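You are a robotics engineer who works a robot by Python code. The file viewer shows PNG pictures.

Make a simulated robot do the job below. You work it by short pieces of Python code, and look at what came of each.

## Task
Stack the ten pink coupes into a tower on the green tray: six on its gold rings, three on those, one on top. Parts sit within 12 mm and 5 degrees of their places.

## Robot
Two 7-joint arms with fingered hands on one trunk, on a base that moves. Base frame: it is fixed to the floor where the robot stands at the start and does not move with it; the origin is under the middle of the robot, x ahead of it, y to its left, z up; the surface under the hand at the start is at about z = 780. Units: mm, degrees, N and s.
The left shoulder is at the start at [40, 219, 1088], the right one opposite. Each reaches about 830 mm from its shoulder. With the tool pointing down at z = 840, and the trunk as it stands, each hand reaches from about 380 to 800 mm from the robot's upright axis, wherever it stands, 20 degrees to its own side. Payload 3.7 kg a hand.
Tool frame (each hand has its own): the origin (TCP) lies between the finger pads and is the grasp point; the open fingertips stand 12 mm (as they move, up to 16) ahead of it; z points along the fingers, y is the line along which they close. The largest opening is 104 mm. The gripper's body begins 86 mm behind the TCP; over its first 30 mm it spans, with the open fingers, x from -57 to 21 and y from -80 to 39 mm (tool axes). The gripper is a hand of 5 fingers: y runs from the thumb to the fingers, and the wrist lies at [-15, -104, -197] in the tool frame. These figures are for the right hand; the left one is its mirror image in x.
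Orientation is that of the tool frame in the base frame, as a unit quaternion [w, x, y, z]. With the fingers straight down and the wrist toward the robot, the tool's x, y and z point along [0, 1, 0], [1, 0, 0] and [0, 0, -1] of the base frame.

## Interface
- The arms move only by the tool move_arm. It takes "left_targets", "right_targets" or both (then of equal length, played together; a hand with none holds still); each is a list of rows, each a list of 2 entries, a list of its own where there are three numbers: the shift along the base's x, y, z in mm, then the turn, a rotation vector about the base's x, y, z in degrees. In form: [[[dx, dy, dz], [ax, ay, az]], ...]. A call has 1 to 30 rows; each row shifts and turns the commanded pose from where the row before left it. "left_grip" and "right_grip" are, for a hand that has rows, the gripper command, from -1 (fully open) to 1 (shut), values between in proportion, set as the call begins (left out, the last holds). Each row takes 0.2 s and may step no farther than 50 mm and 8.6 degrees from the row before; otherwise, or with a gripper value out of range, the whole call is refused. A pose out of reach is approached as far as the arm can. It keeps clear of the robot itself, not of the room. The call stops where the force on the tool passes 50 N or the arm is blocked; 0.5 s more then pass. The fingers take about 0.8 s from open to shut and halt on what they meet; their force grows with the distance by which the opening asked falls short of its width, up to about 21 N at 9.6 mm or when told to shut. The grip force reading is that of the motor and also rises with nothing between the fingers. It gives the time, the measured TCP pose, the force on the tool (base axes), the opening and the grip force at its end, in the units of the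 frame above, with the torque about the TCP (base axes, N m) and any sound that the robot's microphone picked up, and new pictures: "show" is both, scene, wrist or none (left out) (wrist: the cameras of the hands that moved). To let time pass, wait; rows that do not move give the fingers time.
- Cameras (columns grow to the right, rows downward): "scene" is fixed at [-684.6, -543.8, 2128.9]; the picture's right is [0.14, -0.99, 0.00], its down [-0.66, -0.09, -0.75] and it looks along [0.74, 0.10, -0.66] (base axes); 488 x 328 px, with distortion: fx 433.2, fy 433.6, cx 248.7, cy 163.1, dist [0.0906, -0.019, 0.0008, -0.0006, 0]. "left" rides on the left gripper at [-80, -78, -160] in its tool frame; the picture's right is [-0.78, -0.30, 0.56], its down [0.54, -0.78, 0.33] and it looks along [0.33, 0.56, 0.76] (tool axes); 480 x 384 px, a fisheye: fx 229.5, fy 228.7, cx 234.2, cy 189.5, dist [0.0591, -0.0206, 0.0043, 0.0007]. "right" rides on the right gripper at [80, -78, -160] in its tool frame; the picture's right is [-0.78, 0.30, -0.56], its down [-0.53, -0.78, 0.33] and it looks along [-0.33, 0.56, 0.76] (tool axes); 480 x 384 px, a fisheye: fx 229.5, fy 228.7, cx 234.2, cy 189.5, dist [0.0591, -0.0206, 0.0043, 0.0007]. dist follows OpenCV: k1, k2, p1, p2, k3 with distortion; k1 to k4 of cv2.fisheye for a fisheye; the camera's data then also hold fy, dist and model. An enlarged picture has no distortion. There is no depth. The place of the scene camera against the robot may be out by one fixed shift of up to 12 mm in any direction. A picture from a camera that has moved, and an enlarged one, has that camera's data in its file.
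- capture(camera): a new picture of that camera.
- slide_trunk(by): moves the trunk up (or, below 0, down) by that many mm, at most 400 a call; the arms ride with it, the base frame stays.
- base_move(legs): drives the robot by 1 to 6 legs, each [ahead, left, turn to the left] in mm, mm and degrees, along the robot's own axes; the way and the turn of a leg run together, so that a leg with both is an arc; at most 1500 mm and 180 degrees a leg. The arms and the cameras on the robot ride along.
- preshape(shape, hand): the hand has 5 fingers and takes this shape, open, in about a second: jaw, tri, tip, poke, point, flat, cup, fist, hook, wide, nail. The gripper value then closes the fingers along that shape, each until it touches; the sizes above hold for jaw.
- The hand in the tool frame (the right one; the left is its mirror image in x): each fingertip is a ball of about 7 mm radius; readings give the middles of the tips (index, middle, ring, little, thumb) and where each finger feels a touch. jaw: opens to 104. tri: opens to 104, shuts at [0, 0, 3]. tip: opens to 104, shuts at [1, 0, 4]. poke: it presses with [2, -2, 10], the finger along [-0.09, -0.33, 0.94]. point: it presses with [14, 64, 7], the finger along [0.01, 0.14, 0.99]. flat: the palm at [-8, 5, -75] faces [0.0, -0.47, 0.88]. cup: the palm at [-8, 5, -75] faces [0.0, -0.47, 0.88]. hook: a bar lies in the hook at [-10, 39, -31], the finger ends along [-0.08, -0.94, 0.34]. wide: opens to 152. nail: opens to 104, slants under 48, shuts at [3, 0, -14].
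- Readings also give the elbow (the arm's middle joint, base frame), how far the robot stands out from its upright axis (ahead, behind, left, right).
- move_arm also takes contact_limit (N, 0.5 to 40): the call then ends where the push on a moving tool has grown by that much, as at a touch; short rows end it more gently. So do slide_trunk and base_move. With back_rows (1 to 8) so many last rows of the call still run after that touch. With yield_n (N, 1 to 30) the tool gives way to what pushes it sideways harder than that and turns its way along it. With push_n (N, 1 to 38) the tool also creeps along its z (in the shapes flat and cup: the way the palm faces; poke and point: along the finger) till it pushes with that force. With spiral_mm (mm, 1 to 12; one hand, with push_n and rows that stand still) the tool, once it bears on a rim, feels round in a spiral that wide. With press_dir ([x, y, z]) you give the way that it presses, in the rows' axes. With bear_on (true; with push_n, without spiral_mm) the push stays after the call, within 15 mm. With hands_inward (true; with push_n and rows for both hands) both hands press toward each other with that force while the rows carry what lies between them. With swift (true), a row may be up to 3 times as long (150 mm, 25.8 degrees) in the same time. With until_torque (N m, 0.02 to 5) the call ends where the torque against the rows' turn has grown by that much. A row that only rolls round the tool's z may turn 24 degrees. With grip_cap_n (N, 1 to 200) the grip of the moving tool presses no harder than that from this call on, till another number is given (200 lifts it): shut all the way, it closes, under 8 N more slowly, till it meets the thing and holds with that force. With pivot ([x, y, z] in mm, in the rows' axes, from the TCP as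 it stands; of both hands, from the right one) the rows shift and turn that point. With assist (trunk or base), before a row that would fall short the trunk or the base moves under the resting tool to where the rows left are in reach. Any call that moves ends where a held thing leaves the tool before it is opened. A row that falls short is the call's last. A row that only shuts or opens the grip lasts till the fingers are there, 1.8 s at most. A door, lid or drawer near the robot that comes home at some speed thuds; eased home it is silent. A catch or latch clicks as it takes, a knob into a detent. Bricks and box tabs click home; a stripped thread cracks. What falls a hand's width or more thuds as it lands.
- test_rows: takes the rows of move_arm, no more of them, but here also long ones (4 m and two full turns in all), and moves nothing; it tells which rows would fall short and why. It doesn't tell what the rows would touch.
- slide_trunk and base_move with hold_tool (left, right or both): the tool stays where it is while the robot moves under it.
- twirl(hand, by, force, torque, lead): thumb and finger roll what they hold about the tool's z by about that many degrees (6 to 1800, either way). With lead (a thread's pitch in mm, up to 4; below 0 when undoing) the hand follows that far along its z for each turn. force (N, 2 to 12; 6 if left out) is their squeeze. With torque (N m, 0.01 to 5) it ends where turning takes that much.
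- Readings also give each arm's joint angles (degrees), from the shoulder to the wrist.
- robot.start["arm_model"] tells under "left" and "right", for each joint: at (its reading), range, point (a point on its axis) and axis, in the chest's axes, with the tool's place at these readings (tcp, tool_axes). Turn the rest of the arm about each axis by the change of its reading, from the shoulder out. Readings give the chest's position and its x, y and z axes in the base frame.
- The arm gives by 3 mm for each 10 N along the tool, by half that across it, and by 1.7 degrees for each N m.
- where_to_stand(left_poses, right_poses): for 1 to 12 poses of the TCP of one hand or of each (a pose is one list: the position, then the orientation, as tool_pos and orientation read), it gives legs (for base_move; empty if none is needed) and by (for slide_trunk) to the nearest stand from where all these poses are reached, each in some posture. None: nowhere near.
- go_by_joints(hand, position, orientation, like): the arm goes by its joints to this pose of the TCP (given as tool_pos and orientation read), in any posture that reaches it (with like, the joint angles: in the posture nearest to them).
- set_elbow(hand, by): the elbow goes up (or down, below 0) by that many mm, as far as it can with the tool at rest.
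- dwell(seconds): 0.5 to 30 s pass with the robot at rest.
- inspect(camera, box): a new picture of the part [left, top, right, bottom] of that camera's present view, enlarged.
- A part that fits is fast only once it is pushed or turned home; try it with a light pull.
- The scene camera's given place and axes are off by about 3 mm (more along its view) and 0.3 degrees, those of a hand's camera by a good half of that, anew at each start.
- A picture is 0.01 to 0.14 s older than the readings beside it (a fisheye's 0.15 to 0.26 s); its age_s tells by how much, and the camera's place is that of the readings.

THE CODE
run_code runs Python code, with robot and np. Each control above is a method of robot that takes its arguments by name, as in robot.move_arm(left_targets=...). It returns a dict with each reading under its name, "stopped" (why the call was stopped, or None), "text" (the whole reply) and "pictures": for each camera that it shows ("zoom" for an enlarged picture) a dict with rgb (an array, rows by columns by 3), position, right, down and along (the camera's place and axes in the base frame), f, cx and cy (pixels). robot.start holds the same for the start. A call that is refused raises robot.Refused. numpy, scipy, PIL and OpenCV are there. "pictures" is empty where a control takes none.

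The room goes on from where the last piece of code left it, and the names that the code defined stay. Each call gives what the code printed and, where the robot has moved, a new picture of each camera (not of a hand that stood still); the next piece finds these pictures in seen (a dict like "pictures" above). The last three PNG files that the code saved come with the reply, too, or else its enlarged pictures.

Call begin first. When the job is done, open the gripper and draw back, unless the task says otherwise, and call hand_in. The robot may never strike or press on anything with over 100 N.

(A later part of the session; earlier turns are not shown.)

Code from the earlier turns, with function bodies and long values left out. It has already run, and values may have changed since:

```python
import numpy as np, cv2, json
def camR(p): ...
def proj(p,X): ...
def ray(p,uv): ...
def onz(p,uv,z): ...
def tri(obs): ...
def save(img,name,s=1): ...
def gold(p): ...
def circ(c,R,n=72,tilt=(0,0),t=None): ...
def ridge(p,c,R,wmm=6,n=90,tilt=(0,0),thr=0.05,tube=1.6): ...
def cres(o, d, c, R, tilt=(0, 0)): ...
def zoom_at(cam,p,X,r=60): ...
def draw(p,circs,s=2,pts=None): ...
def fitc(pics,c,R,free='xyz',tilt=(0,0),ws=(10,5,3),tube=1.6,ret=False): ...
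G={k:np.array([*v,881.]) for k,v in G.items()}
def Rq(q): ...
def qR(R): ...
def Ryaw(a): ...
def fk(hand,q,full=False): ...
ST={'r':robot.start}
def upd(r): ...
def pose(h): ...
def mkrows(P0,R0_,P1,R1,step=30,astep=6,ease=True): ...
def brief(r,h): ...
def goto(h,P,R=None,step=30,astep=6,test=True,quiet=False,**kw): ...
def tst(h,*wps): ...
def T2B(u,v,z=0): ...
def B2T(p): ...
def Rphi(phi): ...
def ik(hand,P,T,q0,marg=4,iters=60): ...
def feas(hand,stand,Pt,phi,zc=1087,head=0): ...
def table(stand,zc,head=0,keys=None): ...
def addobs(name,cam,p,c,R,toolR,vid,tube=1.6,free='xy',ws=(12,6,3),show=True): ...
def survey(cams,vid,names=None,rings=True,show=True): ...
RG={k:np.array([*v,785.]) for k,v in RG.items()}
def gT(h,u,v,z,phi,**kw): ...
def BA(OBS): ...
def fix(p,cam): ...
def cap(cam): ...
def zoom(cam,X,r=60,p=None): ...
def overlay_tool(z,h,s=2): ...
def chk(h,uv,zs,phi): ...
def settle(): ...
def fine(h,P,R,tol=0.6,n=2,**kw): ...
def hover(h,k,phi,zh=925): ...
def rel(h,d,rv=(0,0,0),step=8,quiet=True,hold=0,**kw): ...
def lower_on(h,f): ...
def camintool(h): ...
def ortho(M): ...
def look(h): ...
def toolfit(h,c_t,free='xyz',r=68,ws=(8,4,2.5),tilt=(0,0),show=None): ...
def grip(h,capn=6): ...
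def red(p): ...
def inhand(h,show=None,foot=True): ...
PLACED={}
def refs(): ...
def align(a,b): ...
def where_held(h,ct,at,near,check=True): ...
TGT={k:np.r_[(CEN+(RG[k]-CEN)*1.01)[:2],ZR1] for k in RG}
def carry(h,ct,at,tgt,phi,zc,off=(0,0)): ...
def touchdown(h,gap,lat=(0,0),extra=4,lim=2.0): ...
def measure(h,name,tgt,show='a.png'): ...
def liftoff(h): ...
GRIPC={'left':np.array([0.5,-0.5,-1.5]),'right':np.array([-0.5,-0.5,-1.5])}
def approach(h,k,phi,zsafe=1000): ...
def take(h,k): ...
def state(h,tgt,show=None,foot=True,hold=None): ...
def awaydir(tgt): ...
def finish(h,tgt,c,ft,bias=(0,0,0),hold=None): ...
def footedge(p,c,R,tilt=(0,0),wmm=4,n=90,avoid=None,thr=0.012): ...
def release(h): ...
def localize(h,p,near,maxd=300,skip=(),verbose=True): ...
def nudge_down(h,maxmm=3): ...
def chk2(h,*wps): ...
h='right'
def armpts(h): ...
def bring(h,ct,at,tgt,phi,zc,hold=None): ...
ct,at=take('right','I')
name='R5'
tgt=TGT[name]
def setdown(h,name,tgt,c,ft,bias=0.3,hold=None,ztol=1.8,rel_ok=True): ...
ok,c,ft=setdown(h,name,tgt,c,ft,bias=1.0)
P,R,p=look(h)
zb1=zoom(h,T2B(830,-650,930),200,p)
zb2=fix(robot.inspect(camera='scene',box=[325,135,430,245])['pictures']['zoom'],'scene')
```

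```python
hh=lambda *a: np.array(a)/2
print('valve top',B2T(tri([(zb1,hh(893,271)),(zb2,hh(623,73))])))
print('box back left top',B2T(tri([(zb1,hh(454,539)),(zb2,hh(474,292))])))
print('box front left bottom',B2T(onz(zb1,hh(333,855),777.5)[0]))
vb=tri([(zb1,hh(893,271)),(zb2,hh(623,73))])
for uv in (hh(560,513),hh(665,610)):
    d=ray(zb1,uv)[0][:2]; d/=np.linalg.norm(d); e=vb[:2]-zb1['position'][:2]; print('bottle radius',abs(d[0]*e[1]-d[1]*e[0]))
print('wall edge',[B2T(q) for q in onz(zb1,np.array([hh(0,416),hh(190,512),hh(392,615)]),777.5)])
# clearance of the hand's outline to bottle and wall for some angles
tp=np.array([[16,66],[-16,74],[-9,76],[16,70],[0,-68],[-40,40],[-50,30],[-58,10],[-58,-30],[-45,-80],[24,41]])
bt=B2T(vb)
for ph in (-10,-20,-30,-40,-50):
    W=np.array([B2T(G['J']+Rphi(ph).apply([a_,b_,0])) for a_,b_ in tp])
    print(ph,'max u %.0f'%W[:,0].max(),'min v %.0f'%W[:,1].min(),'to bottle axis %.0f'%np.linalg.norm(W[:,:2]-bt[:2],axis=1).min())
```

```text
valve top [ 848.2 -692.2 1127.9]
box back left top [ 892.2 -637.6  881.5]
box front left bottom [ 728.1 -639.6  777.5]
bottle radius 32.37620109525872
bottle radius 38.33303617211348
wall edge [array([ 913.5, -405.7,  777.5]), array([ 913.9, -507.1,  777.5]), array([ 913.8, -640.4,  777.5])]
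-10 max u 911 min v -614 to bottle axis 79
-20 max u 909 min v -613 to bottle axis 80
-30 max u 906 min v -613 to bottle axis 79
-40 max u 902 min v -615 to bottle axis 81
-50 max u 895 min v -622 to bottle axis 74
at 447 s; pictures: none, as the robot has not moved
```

```python
gT(h,680,-530,1030,-43)
f=approach('right','J',-43)
print(ST['r']['right_mean force'],ST['r'].get('right_touch'),armpts(h))
ct,at=take('right','J')
```

```text
t=451.4 right pos [ 483.3 -713.5 1030.5] yaw -61.4 tilt 0.16 F [-0.5, 0.1, -0.7] open 103.4 gf 0.0 elbow [150.8, -749.1, 1222.6] 
t=454.2 right pos [ 624.5 -788.2 1031.7] yaw -60.9 tilt 0.26 F [-0.1, 0.4, -0.4] open 103.4 gf 0.1 elbow [265.9, -694.6, 1216.6] 
t=457.0 right pos [ 624.6 -786.6  920.5] yaw -61.1 tilt 0.16 F [0.1, 0.0, -0.7] open 103.4 gf 0.1 elbow [264.6, -697.8, 1167.5] 
hover: rim in tool [-1.8  2.  38.1] world-map [-1.3 -1.6  0.3] {'n': [64], 'mad': 0.05}
above:  [-0.5 -1.3 16.9] {'n': [58], 'mad': 0.05}
round:  [-0.3 -1.3 -1.3] {'n': [54], 'mad': 0.05}
[0.12, 0.06, 0.15] None [[ 207.1 -401.  1163.4]
 [ 474.2 -572.8 1149.9]
 [ 567.1 -560.4 1129.5]
 [ 748.6 -495.  1080.6]
 [ 773.  -517.7 1036.9]]
{'right_ft_force': [-0.1, 0.6, 0.4], 'right_mean force': [-0.57, 0.54, -0.17], 'right_ft_torque': [0.07, 0.04, -0.01], 'right_opening': 84.4, 'right_gripper_force': 6.3, 'right_fingertips': [[8.5, 45.3, 4.1], [-9.0, 44.9, 3.8], [-25.8, -5.8, -65.4], [-36.3, -5.8, -69.8], [-0.2, -54.4, 3.0]], 'right_touch': [[7.3, 39.9, 0.2], [-7.5, 39.6, 2.9], None, None, [-1.2, -46.9, -3.9]]}
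lifted: force [0.39, 0.19, -1.25] open 82.7 [[8.0, 39.8, 0.4], [-8.0, 39.7, 3.2], None, None, [0.4, -47.7, -4.1]]
in hand: centre [-0.4 -1.7 -1.2] lean(tool x,y deg) [-0.4 -0.3] rim only [-0.2 -0.3] n 53 37 mad 0.09
at 473 s; pictures: scene, right, a.png
```

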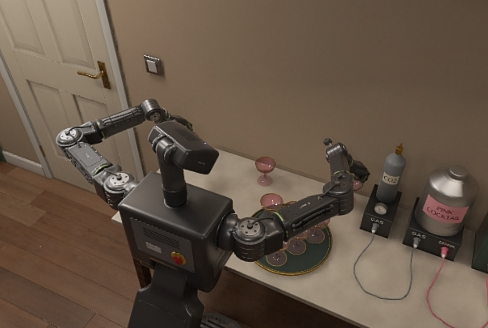

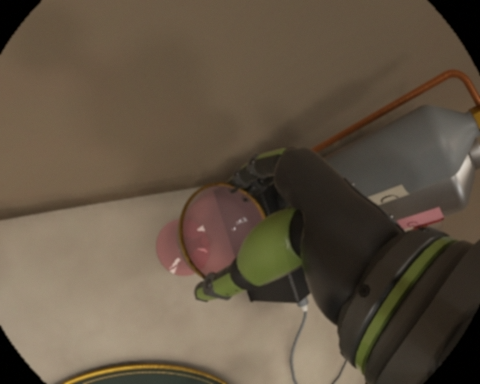

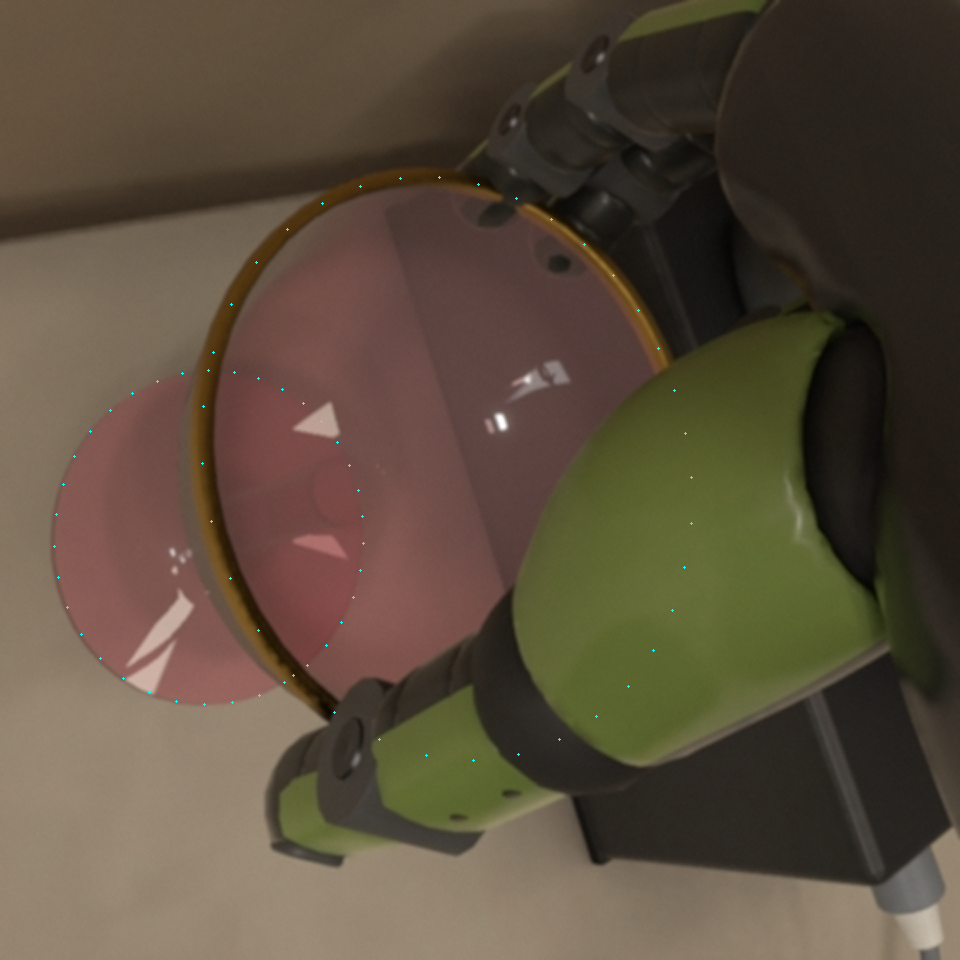

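```python
gT(h,765,-525,935,-43,step=15)
ZR2=888.4+104.5
for s,ks in (('S1',('R1','R2','R6')),('S2',('R4','R5','R6')),('S3',('R2','R3','R4'))):
    TGT[s]=np.r_[np.mean([PLACED[k] for k in ks],0)[:2],ZR2]; print(s,TGT[s],'nominal',np.mean([RG[k] for k in ks],0)[:2])
def bring(h,ct,at,tgt,phi,zc,hold=None,last=8):
    aw=awaydir(tgt)
    at2=np.array([at[0]*0.5,at[1],at[2]])
    r=carry(h,ct,at2,tgt+aw*5,phi,zc); assert not r['stopped']
    c,a_,ft=state(h,tgt,hold=hold)
    assert np.linalg.norm((c-tgt-aw*5)[:2])<7
    if c[2]-tgt[2]>60:
        r=rel(h,(tgt+aw*5-c)*[1,1,0]*0.8+[0,0,tgt[2]+42-c[2]],step=12,contact_limit=3); assert not r['stopped']; settle()
        c,a_,ft=state(h,tgt,hold=hold)
    rv=align(a_,np.array([0,0,1.])).as_rotvec(degrees=True)*0.6
    if np.linalg.norm(rv)<0.7 or np.linalg.norm(rv)>3: rv=rv*0
    r=rel(h,(tgt+aw*2.5-c)*[1,1,0]*0.8+[0,0,tgt[2]+last-c[2]],rv,step=5,contact_limit=3); assert not r['stopped']; settle()
    return state(h,tgt,'a.png',hold=hold)
name='S2'; tgt=TGT[name]
c,a_,ft=bring(h,ct,at,tgt,-20,1040,last=10); print(armpts(h))
```

```text
t=477.7 right pos [ 565.2 -736.5  933.6] yaw -61.0 tilt 0.11 F [-0.1, -0.1, -1.1] open 83.4 gf 5.8 elbow [219.8, -727.7, 1185.4] 
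S1 [ 448.9 -513.9  992.9] nominal [ 447.7 -514.2]
S2 [ 419.5 -604.5  992.9] nominal [ 418.8 -602.5]
S3 [ 357.4 -533.8  992.9] nominal [ 356.6 -533.4]
t=483.2 right pos [ 422.2 -607.2 1038.9] yaw -37.8 tilt 0.34 F [-0.6, 0.4, -1.7] open 83.4 gf 6.1 elbow [118.0, -756.9, 1217.6] 
in hand: centre [-0.5 -1.9 -1.1] lean(tool x,y deg) [-1.3 -0.6] rim only [-0.9 -0.8] n 53 37 mad 0.07
 loc [ 0.6 -0.6 -0.1] [0.0, -0.07, -0.06] {'R6': (75, 0.07), 'R4': (81, 0.14), 'R5': (41, 0.09), 'R2': (83, 0.12), 'R3': (86, 0.09), 'R1': (84, 0.17)}
  rim-target [ 2.8 -0.4 46.8] foot-target [4.8 1.3] lean [-1.1 -1. ] to neighbours {}
in hand: centre [-0.5 -2.  -0.9] lean(tool x,y deg) [-1.1 -0.3] rim only [-0.7 -0.7] n 51 37 mad 0.06
 loc [0.8 0.1 0.6] [0.01, -0.09, -0.03] {'R6': (69, 0.06), 'R4': (58, 0.18), 'R2': (83, 0.11), 'R3': (85, 0.08), 'R1': (84, 0.14)}
  rim-target [-0.9 -1.7  9.8] foot-target [-0.6 -1. ] lean [-0.2 -0.4] to neighbours {}
[[ 205.9 -401.2 1163.1]
 [ 347.6 -682.9 1202.6]
 [ 403.4 -605.  1204. ]
 [ 483.4 -422.7 1200.6]
 [ 514.1 -434.4 1156.5]]
at 500 s; pictures: scene, right, a.png
```

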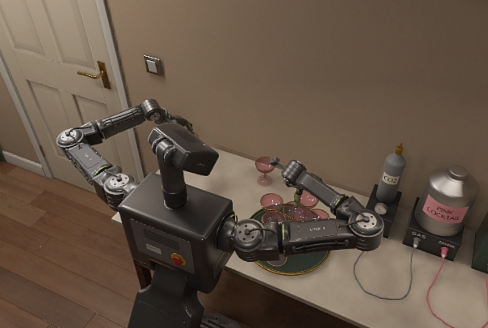

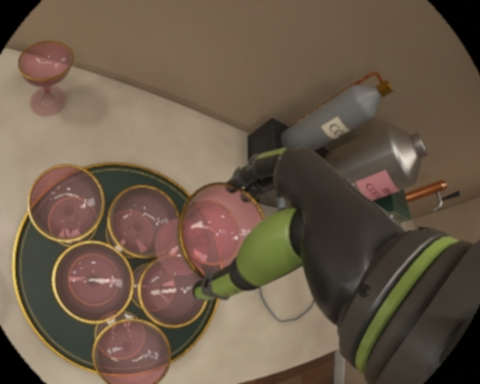

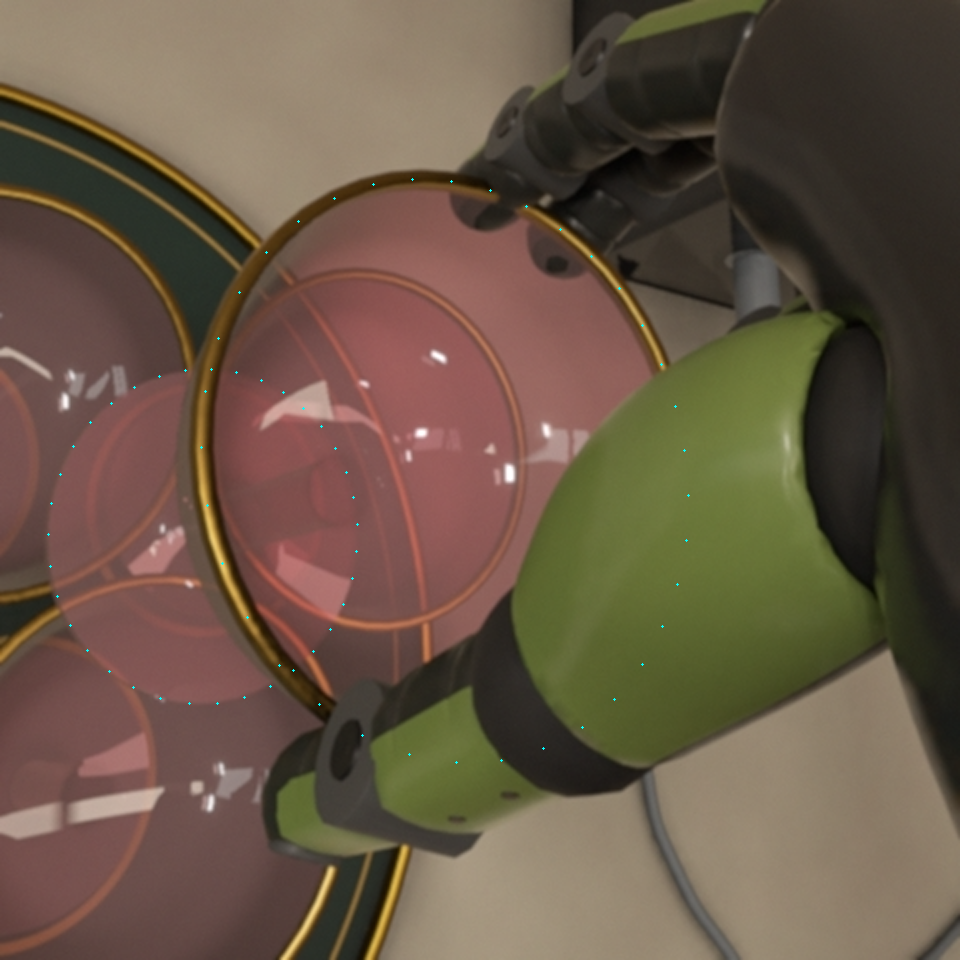

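```python
ok,c,ft=setdown(h,name,tgt,c,ft,rel_ok=False,ztol=3)
```

```text
touch: stopped in row 12 (right hand): the force on the tool changed by as much as was asked; the commanded pose now lies on the row's line, as far along as the tool got F [-0.1, 0.5, 0.0] mean [0.18, -0.11, 0.31] torque [0.0, 0.04, 0.0] open 86.7
in hand: centre [-0.5 -2.  -1. ] lean(tool x,y deg) [-1.2  0.1] rim only [-0.5 -0.3] n 53 40 mad 0.07
 loc [ 0.3 -0.7  0.5] [-0.04, -0.04, -0.03] {'R6': (69, 0.08), 'R4': (57, 0.18), 'R5': (24, 0.07), 'R2': (83, 0.14), 'R3': (77, 0.09), 'R1': (85, 0.13)}
  rim-target [-0.4 -0.8  1. ] foot-target [-0.3  0.5] lean [-0.  -0.8] to neighbours {}
ok to release True
at 512 s; pictures: scene, right, a.png
```

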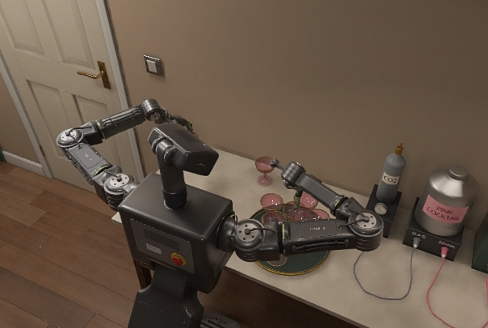

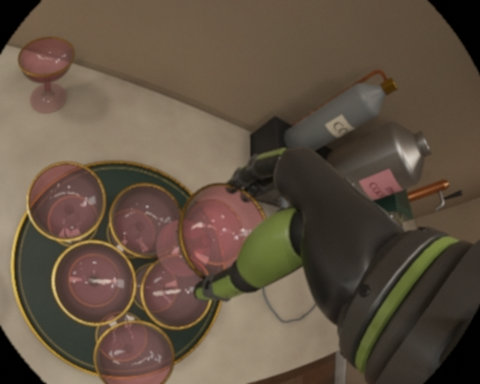

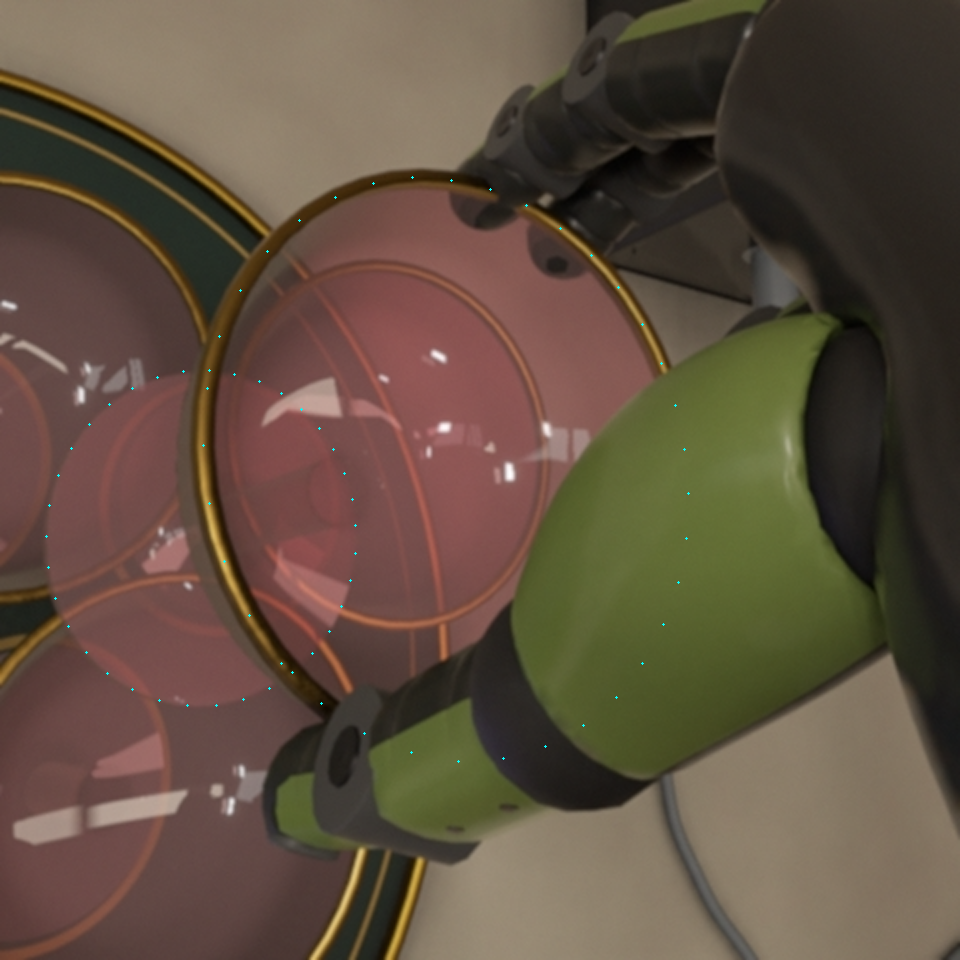

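```python
release(h); c=measure(h,name,tgt); PLACED[name]=c
goto(h,pose(h)[0]*[1,1,0]+[0,0,1090],step=20)
gT(h,520,-660,1090,-5); print(armpts(h))
```

```text
released: open 99.1 [ 58.5  58.5 -59.2] touch None
 loc [-0.1 -0.3 -0.4] [-0.02, -0.02, -0.05] {'R6': (71, 0.06), 'R4': (75, 0.19), 'R5': (43, 0.05), 'R2': (85, 0.12), 'R3': (85, 0.12), 'R1': (85, 0.13)}
S2 stands at [ 419.6 -606.   993. ] off target [ 0.1 -1.6  0.1] tilt [-0.4  0.2] {'n': [69], 'mad': 0.07}
t=532.1 right pos [ 420.9 -605.9 1090.6] yaw -37.9 tilt 0.80 F [-0.7, -0.2, -0.4] open 99.1 gf 0.0 elbow [124.0, -750.6, 1231.4] 
t=535.2 right pos [ 291.4 -789.9 1089.1] yaw -23.0 tilt 0.36 F [0.0, 0.0, -0.2] open 99.1 gf 0.2 elbow [-62.8, -729.6, 1140.9] 
[[ 205.  -402.3 1160.9]
 [ 163.6 -716.8 1141.3]
 [ 246.  -713.5 1190.3]
 [ 412.3 -665.1 1288.5]
 [ 445.5 -668.1 1244.8]]
at 535 s; pictures: scene, right, a.png
```

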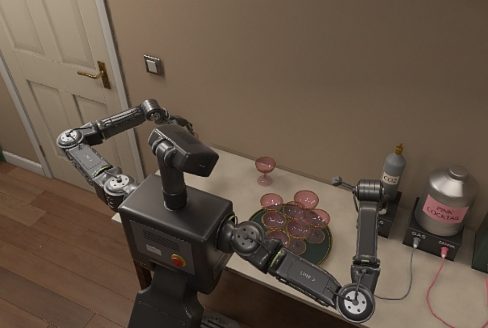

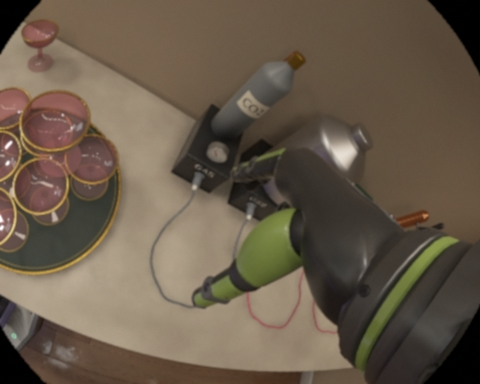

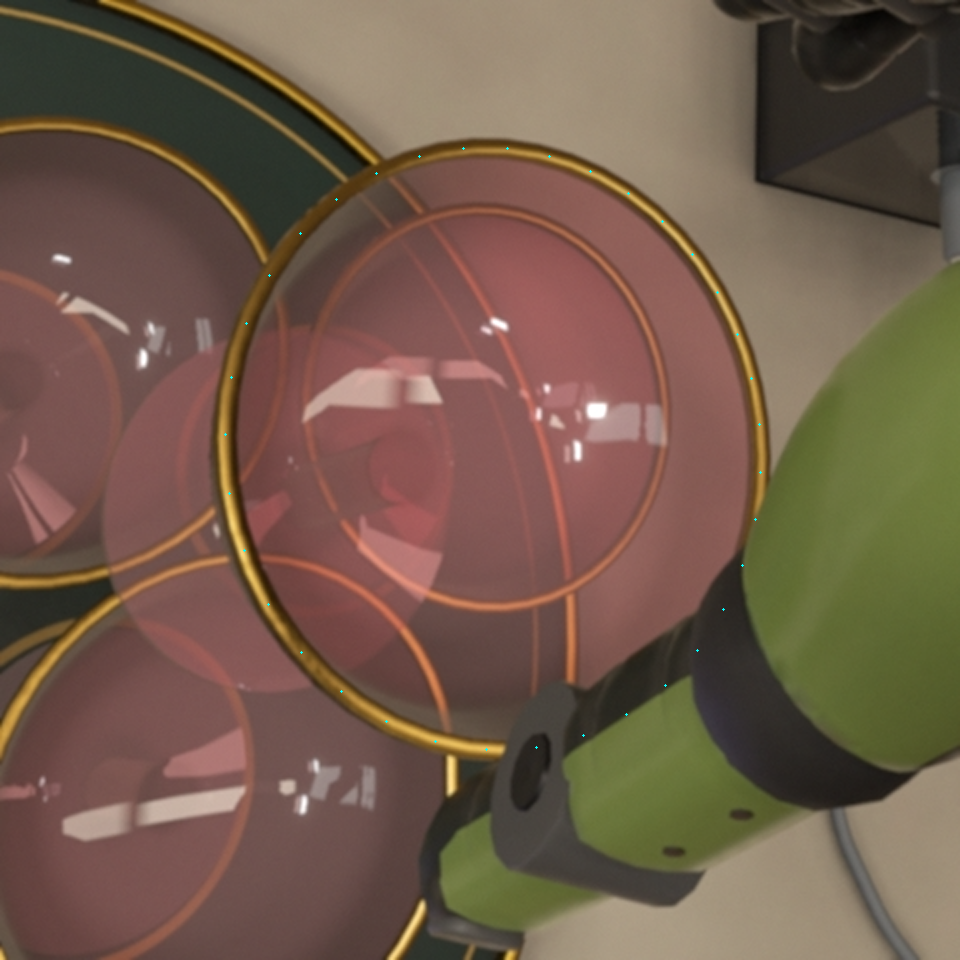

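```python
h='left'
GRIPC['left']=np.array([0.7,-1.2,-1.6])
f=approach('left','F',-12)
print(ST['r']['left_mean force'],ST['r'].get('left_touch'),armpts(h),ST['r']['left_joint angles'])
ct,at=take('left','F')
```

```text
t=540.0 left pos [ 846.   -57.1 1012. ] yaw -30.4 tilt 0.00 F [-0.6, -0.1, 0.1] open 96.4 gf 0.1 elbow [492.6, 111.5, 1164.9] 
t=542.2 left pos [849.8 -54.  921.3] yaw -30.0 tilt 0.26 F [0.0, 0.6, 0.4] open 96.4 gf 0.0 elbow [489.0, 105.9, 1125.6] 
hover: rim in tool [-2.4 -1.3 38.9] world-map [ 0.7 -1.9 -0.2] {'n': [82], 'mad': 0.08}
above:  [ 0.5 -0.1 17.2] {'n': [62], 'mad': 0.04}
round:  [ 1.  -1.7 -2.6] {'n': [56], 'mad': 0.05}
[0.35, 0.15, -0.02] None [[ 205.9   36.2 1159.7]
 [ 434.2  251.7 1110.6]
 [ 528.7  262.7 1098.7]
 [ 725.9  243.8 1078.4]
 [ 758.3  237.  1034.4]] [77.2, 46.2, -81.3, 52.1, 88.5, -47.4, -8.7]
{'left_ft_force': [-0.4, 1.1, 0.3], 'left_mean force': [0.23, 0.13, 0.05], 'left_ft_torque': [0.01, 0.01, -0.02], 'left_opening': 88.4, 'left_gripper_force': 6.0, 'left_fingertips': [[-8.4, 48.9, 4.8], [9.0, 47.4, 3.7], [24.3, -7.3, -62.7], [35.6, -6.9, -69.3], [0.4, -50.2, 3.2]], 'left_touch': [[-8.0, 44.2, -5.8], [7.5, 42.0, 3.0], None, None, [0.4, -43.8, -5.1]]}
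lifted: force [0.16, -0.14, -1.67] open 88.3 [[-7.5, 43.6, -5.1], [7.8, 40.8, 2.9], None, None, [-0.3, -44.3, -4.3]]
in hand: centre [ 1.  -0.6 -3. ] lean(tool x,y deg) [-0.1  0. ] rim only [-0.1 -0.1] n 55 39 mad 0.08
at 555 s; pictures: scene, left, a.png
```

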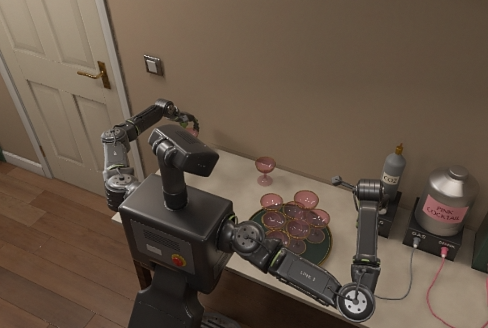

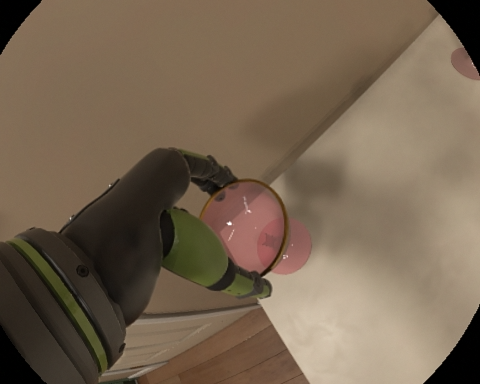

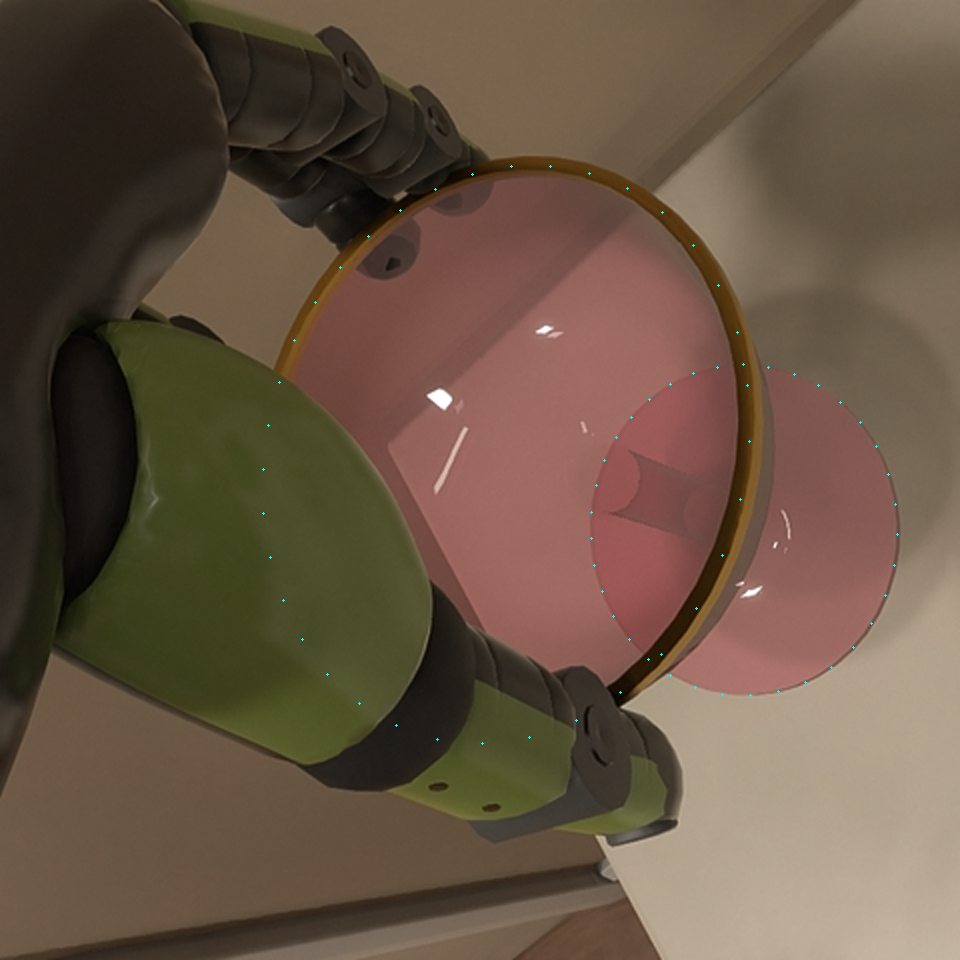

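```python
for s in ('S1','S2','S3'): TGT[s][2]=993.6
gT(h,700,100,1040,-35,step=25)
name='S3'; tgt=TGT[name]
print(chk2(h,(700,100,1125,-35),(504,-397,1125,-97),(504,-397,988,-97)))
c,a_,ft=bring(h,ct,at,tgt,-97,1125); print(armpts(h))
```

```text
t=557.7 left pos [ 694.7 -122.2 1042.1] yaw -52.4 tilt 0.26 F [0.1, -1.2, -0.6] open 87.5 gf 6.1 elbow [447.6, 177.8, 1164.4] 
every row is in reach
t=565.4 left pos [ 354.4 -530.9 1124.2] yaw -115.1 tilt 0.26 F [0.2, -0.6, -2.0] open 86.8 gf 6.4 elbow [479.2, -163.1, 1249.3] 
in hand: centre [ 0.4 -3.1 -6.9] lean(tool x,y deg) [1.  2.2] rim only [0.6 2.2] n 55 18 mad 0.13
 loc [ 0.4  1.1 -1.2] [0.13, 0.01, 0.1] {'R3': (87, 0.13), 'R4': (31, 0.14), 'R2': (79, 0.07), 'R6': (48, 0.05), 'R1': (87, 0.06)}
  rim-target [ -2.4   6.6 137. ] foot-target [-2.4 10.7] lean [-0.  -2.3] to neighbours {'S2': 101.9}
in hand: centre [ 1.5 -0.9 -2.6] lean(tool x,y deg) [0.3 0.1] rim only [0.7 2.5] n 55 37 mad 0.09
 loc [-1.3  0.6 -0.3] [0.05, 0.12, 0.05] {'R3': (75, 0.12), 'R2': (61, 0.05), 'R6': (37, 0.04), 'R1': (88, 0.05)}
  rim-target [-2.6  3.2 38.6] foot-target [-3.3  3.7] lean [ 0.4 -0.3] to neighbours {'S2': 99.4}
in hand: centre [ 1.5 -0.9 -2.6] lean(tool x,y deg) [0.1 0.1] rim only [0.2 1.3] n 53 37 mad 0.07
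 loc [-0.4  1.6 -0.4] [0.1, 0.04, 0.01] {'R3': (64, 0.13), 'R2': (56, 0.03), 'R6': (40, 0.08), 'R1': (82, 0.08)}
  rim-target [-2.5  1.2  8. ] foot-target [-3.   1.6] lean [ 0.3 -0.2] to neighbours {'S2': 97.8}
[[ 204.6   33.  1163.2]
 [ 517.    -1.4 1210.6]
 [ 533.5  -95.8 1208.8]
 [ 526.7 -294.5 1198.3]
 [ 522.6 -327.5 1154.4]]
at 573 s; pictures: scene, left, a.png
```

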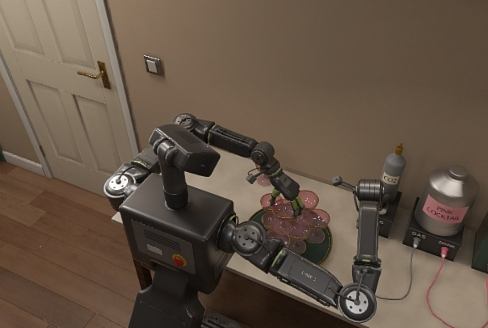

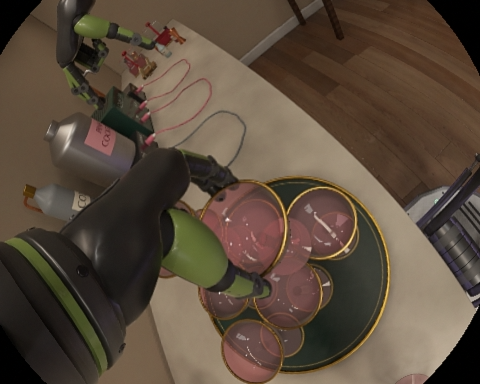

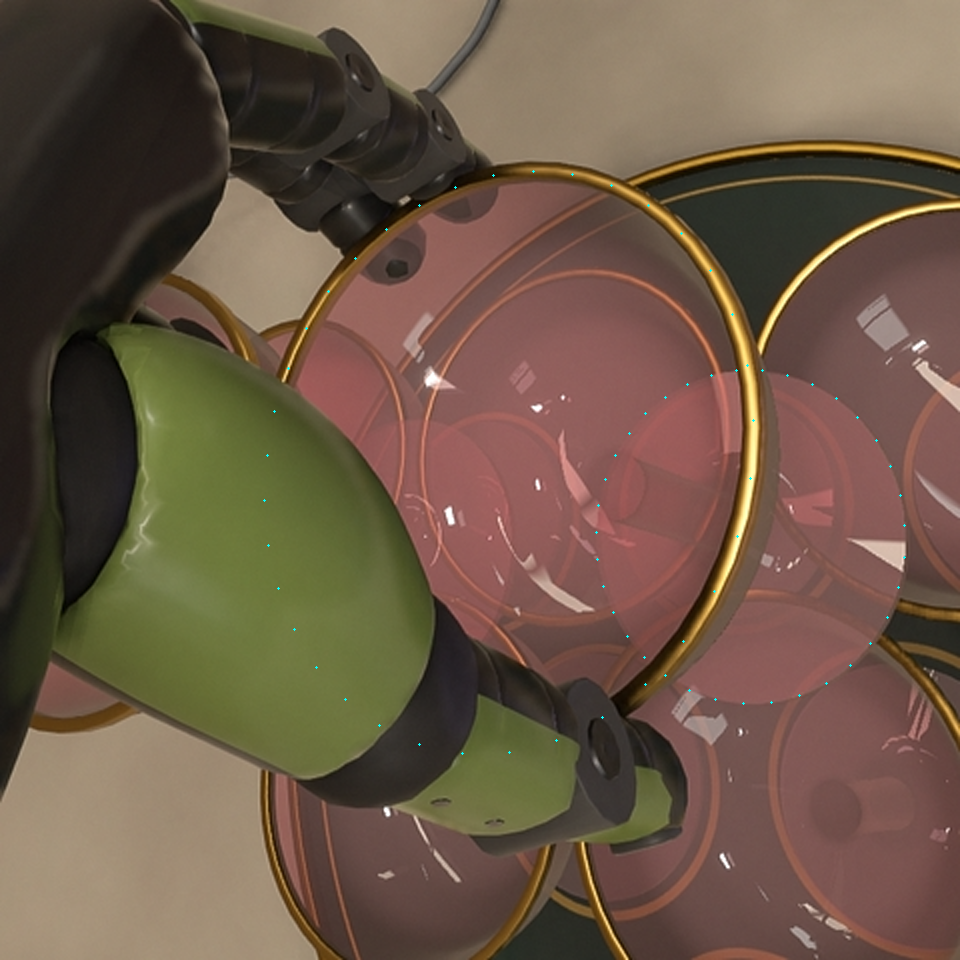

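```python
ok,c,ft=setdown(h,name,tgt,c,ft,bias=0.0,ztol=2.2)
```

```text
touch: stopped in row 12 (left hand): the force on the tool changed by as much as was asked; the commanded pose now lies on the row's line, as far along as the tool got F [-0.5, -0.4, -0.1] mean [0.0, -0.01, 0.11] torque [0.0, 0.01, 0.02] open 86.9
in hand: centre [ 1.5 -1.2 -3.1] lean(tool x,y deg) [-0.2  0.1] rim only [-0.5  0.1] n 55 35 mad 0.08
 loc [-0.9  1.3 -0.5] [0.08, 0.09, 0.03] {'R2': (54, 0.06), 'R6': (41, 0.07), 'R1': (76, 0.07)}
  rim-target [ 0.2  0.1 -0.5] foot-target [0.2 0.4] lean [-0.  -0.2] to neighbours {'S2': 95.3}
ok to release True
released: open 98.3 [ 55.2  58.3 -59.2] touch None
 loc [ 0.   0.9 -0.3] [0.07, 0.07, 0.06] {'R3': (53, 0.09), 'R4': (38, 0.07), 'R2': (49, 0.08), 'S2': (27, 0.08), 'R6': (33, 0.06), 'R1': (88, 0.06)}
S3 stands at [ 357.5 -533.6  993.2] off target [ 0.1  0.2 -0.4] tilt [0.2 0.2] {'n': [75], 'mad': 0.06}
{'R3': 118.2, 'R4': 118.2, 'R2': 118.5, 'S2': 95.4}
at 582 s; pictures: scene, left, a.png
```

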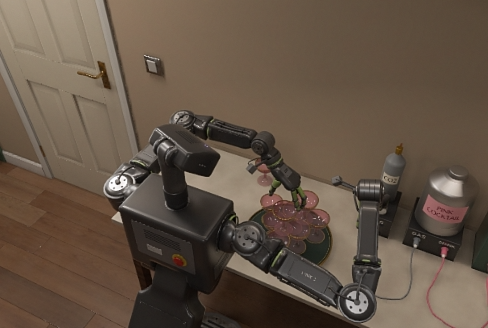

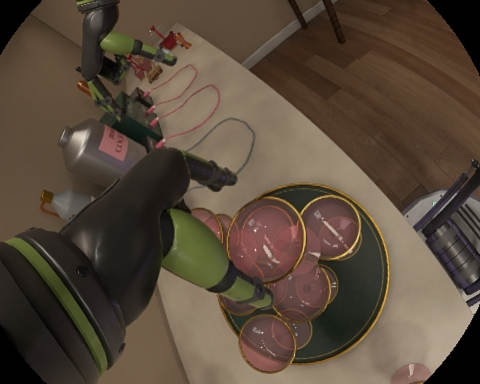

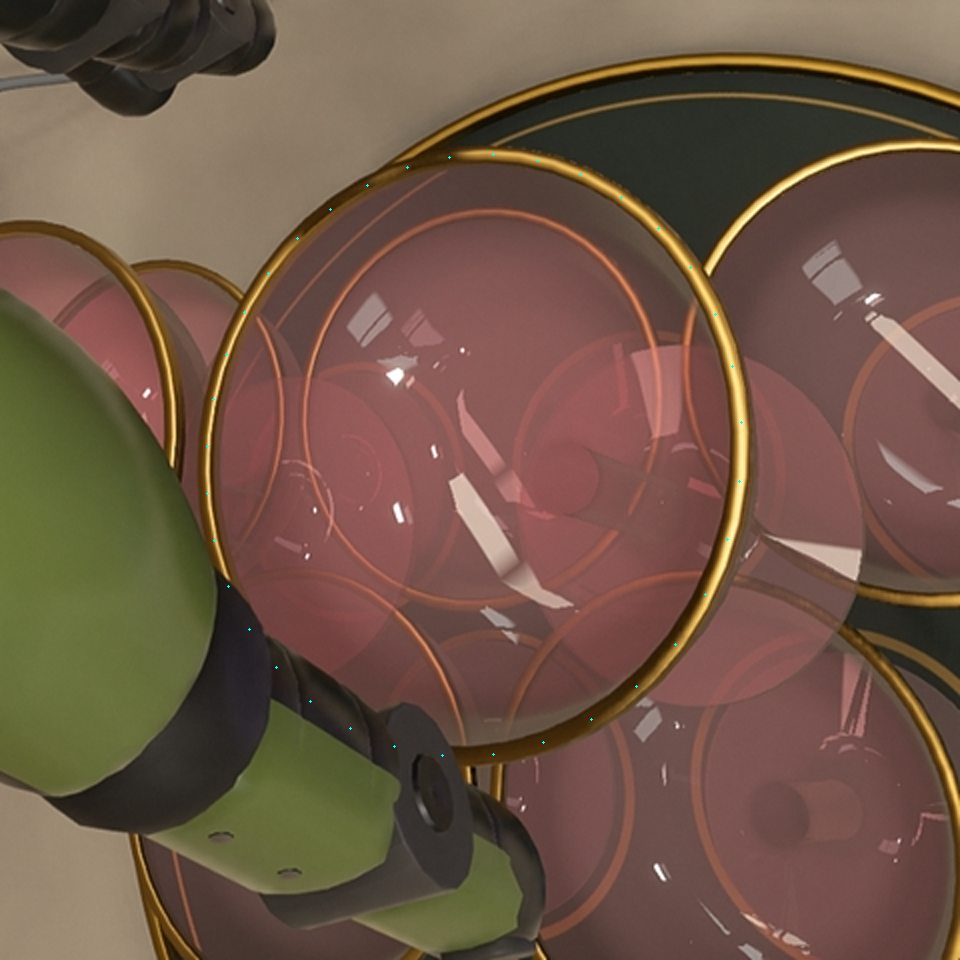

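```python
def cycle(h):
    for g in (-0.5,-1):
        r=upd(robot.move_arm(**{h+'_targets':[[[0,0,0],[0,0,0]]]*2,h+'_grip':g},grip_cap_n=200))
    print(r[h+'_fingertips'],r[h+'_opening'])
goto(h,pose(h)[0]*[1,1,0]+[0,0,1090],step=20)
gT(h,690,-170,1070,-45)
cycle(h)
f=approach('left','H',-35)
print(ST['r']['left_mean force'],ST['r'].get('left_touch'),armpts(h),ST['r']['left_joint angles'])
ct,at=take('left','H')
```

```text
t=583.0 left pos [ 355.3 -533.5 1090.8] yaw -115.1 tilt 0.11 F [0.1, -0.3, -0.5] open 98.3 gf 0.0 elbow [479.6, -157.7, 1259.2] 
t=585.8 left pos [ 606.5 -374.7 1068.7] yaw -63.0 tilt 0.62 F [-0.4, 0.3, -0.1] open 98.3 gf 0.1 elbow [501.7, 12.9, 1273.1] 
[[-8.8, 57.3, 2.5], [8.8, 58.8, 4.5], [24.7, -6.6, -55.7], [35.5, -9.4, -62.2], [0.4, -60.4, 2.2]] 97.9
t=589.9 left pos [ 715.8 -429.6 1069.8] yaw -52.8 tilt 0.11 F [0.1, -0.6, 0.2] open 97.9 gf 0.0 elbow [506.1, -85.1, 1247.8] 
t=592.3 left pos [ 717.5 -425.9  921.4] yaw -52.8 tilt 0.41 F [-1.3, 0.3, -0.2] open 97.9 gf 0.0 elbow [520.5, -81.0, 1179.2] 
hover: rim in tool [-2.   0.9 39.6] world-map [-0.3 -1.   1.1] {'n': [79], 'mad': 0.07}
above:  [ 0.2  0.6 17.4] {'n': [62], 'mad': 0.06}
round:  [ 0.9 -1.8 -3.3] {'n': [55], 'mad': 0.04}
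round:  [ 0.5 -2.4 -1.4] {'n': [55], 'mad': 0.04}
[-0.12, 0.23, 0.3] None [[ 205.    34.8 1163.8]
 [ 520.7   70.8 1158. ]
 [ 599.2   20.6 1135.8]
 [ 735.1 -114.  1080.3]
 [ 762.6 -132.9 1036.5]] [90.2, 9.8, -109.7, 56.3, 91.1, -37.4, 16.0]
{'left_ft_force': [-0.1, 0.2, -0.1], 'left_mean force': [-0.3, 0.66, 0.4], 'left_ft_torque': [-0.03, -0.01, -0.04], 'left_opening': 89.3, 'left_gripper_force': 5.7, 'left_fingertips': [[-7.4, 52.1, 5.6], [9.5, 45.4, 3.3], [25.2, -6.9, -60.6], [36.1, -7.4, -66.1], [-0.9, -51.3, 4.6]], 'left_touch': [[-7.9, 44.8, -3.4], [8.2, 40.8, 2.9], None, None, [-2.0, -44.3, -3.8]]}
lifted: force [-0.27, -0.02, -1.07] open 88.0 [None, [8.1, 40.9, 2.9], None, None, [-0.7, -45.1, -4.0]]
in hand: centre [ 0.1 -0.6 -1.4] lean(tool x,y deg) [-2.3  0.3] rim only [-2.4  0.5] n 56 36 mad 0.07
at 602 s; pictures: scene, left, a.png
```

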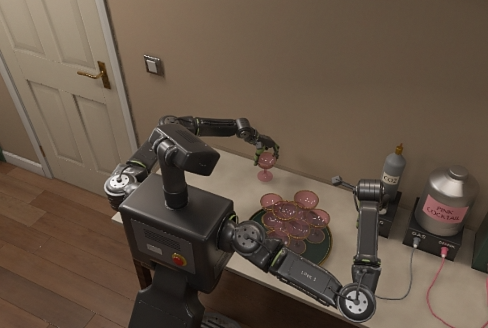

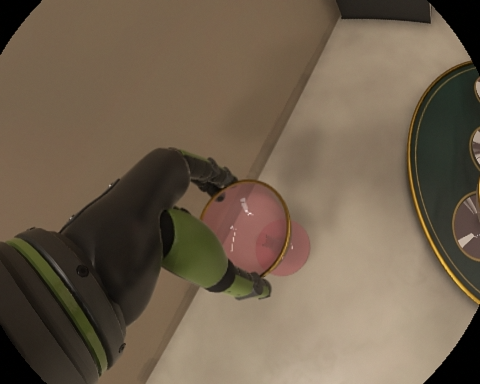

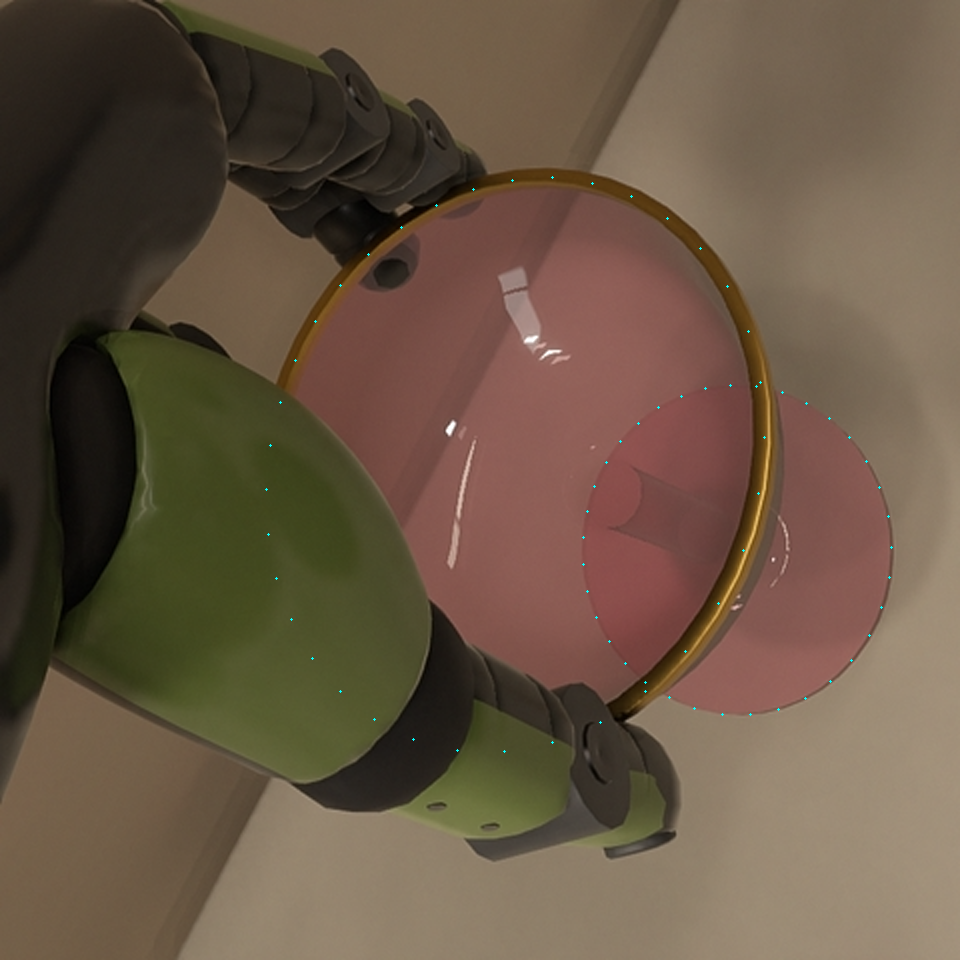

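```python
r=rel(h,[0,0,-16],step=4,contact_limit=2.5)
st,r=touchdown(h,8)
if r[h+'_mean force'][2]<-0.45: print(nudge_down(h,3.1))
upd(robot.move_arm(left_targets=[[[0,0,0],[0,0,0]]]*2,left_grip=-0.76))
r=upd(robot.move_arm(left_targets=[[[0,0,0],[0,0,0]]]*2,left_grip=-1)); print(r['left_fingertips'],r['left_opening'],r.get('left_touch'))
settle()
f=toolfit(h,GRIPC[h],show='a.png'); print(f['ct'],f['w'])
```

```text
touch: stopped in row 13 (left hand): the force on the tool changed by as much as was asked; the commanded pose now lies on the row's line, as far along as the tool got F [1.0, 0.9, -0.6] mean [0.24, 0.15, -1.55] torque [-0.02, 0.04, 0.0] open 88.4
  down 0.6 [0.24, 0.05, -0.74]
  down 1.2 [0.42, 0.7, 1.37]
True
[[-7.9, 55.4, 3.6], [8.8, 58.9, 3.6], [25.5, -6.6, -55.5], [36.8, -7.9, -62.0], [0.5, -59.2, 1.0]] 96.3 None
[ 1.3 -3.  -1.8] [ 716.4 -428.6  882.5   44.     0.     0. ]
at 615 s; pictures: scene, left, a.png
```

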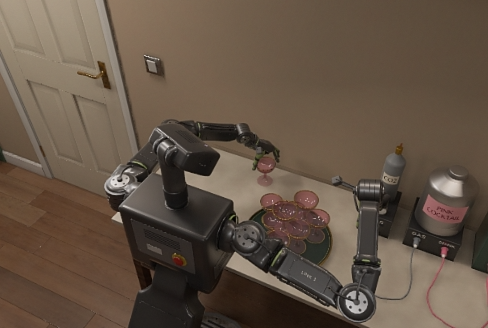

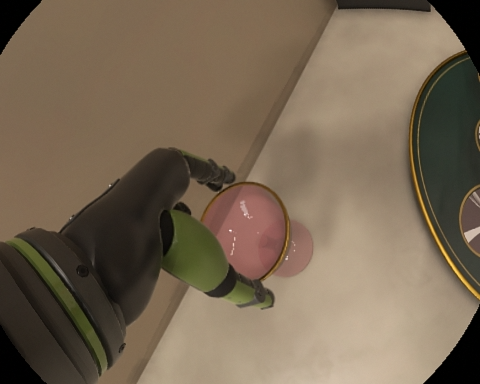

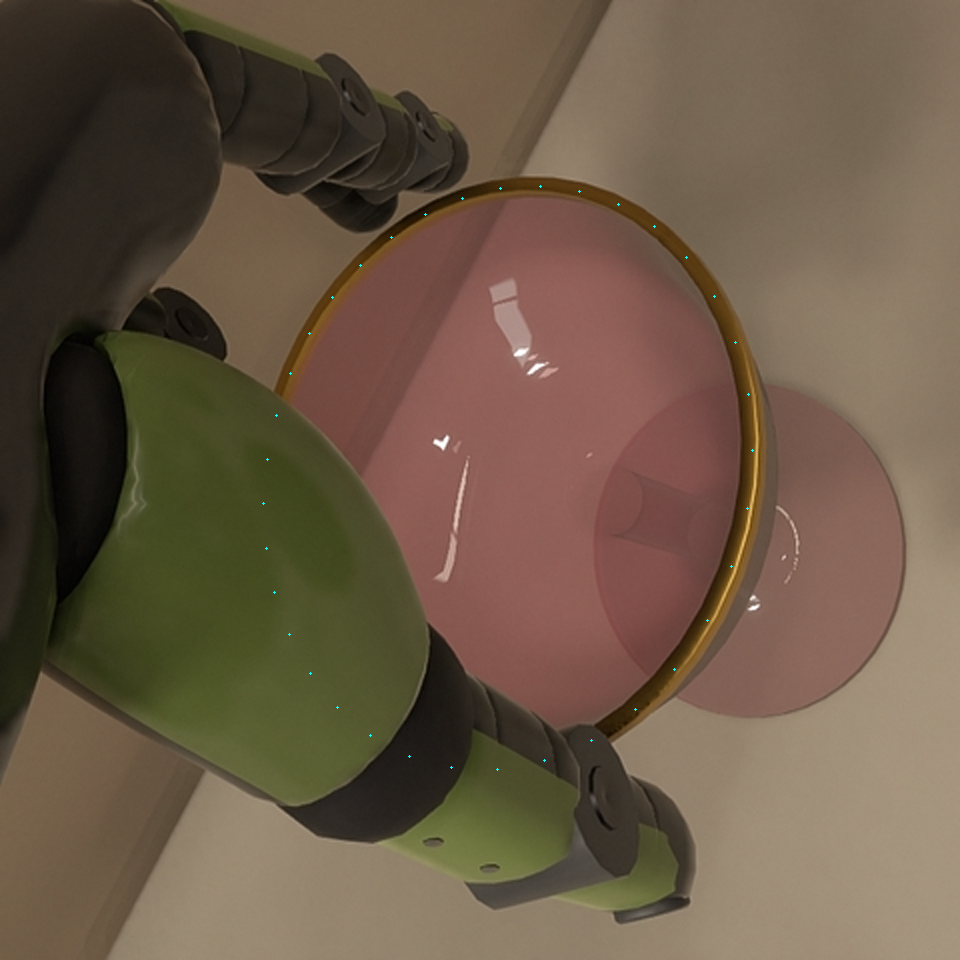

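```python
for i in range(3):
    e=f['ct']-np.array([0.2,-0.8,-1.2])
    if np.linalg.norm(e)<1.2: break
    rel(h,f['R'].apply(e*0.7),step=2,contact_limit=3); settle()
    f=toolfit(h,GRIPC[h]); print(f['ct'])
r=grip(h,8)
r=rel(h,[0,0,14],step=4); r=settle()
print('lifted: force',r[h+'_mean force'],'open',r[h+'_opening'],r[h+'_fingertips'],r.get(h+'_touch'))
ct,at=inhand(h,'a.png')
upd(robot.dwell(seconds=3)); ct,at=inhand(h); print(ST['r'].get(h+'_touch'))
```

```text
[-0.4 -0.7 -1.5]
{'left_ft_force': [0.1, 0.4, 0.3], 'left_mean force': [0.01, 0.43, 0.29], 'left_ft_torque': [-0.04, -0.01, -0.03], 'left_opening': 86.8, 'left_gripper_force': 8.7, 'left_fingertips': [[-9.2, 51.8, 5.1], [9.0, 46.9, 4.6], [24.8, -6.2, -65.6], [37.0, -5.8, -69.9], [0.6, -48.6, 3.2]], 'left_touch': [[-8.0, 44.1, -3.5], [7.2, 41.6, 3.4], None, None, [-1.4, -43.3, -5.5]]}
lifted: force [0.18, 0.17, -1.62] open 86.9 [[-9.2, 51.8, 5.1], [9.0, 46.9, 4.6], [24.4, -3.4, -65.8], [37.8, -5.7, -70.0], [0.6, -48.6, 3.2]] [[-7.8, 43.7, -3.9], [6.9, 42.2, 2.5], None, None, [-1.4, -43.0, -4.1]]
in hand: centre [-0.8  0.2 -1.5] lean(tool x,y deg) [-0.8  0.6] rim only [-0.9  0.9] n 57 38 mad 0.08
in hand: centre [-0.6 -0.2 -1.6] lean(tool x,y deg) [-0.1  0.7] rim only [-0.4  0.8] n 57 39 mad 0.08
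[[-7.8, 43.6, -3.4], [6.9, 42.3, 2.9], None, None, [0.0, -43.9, -3.8]]
at 627 s; pictures: scene, left, a.png
```

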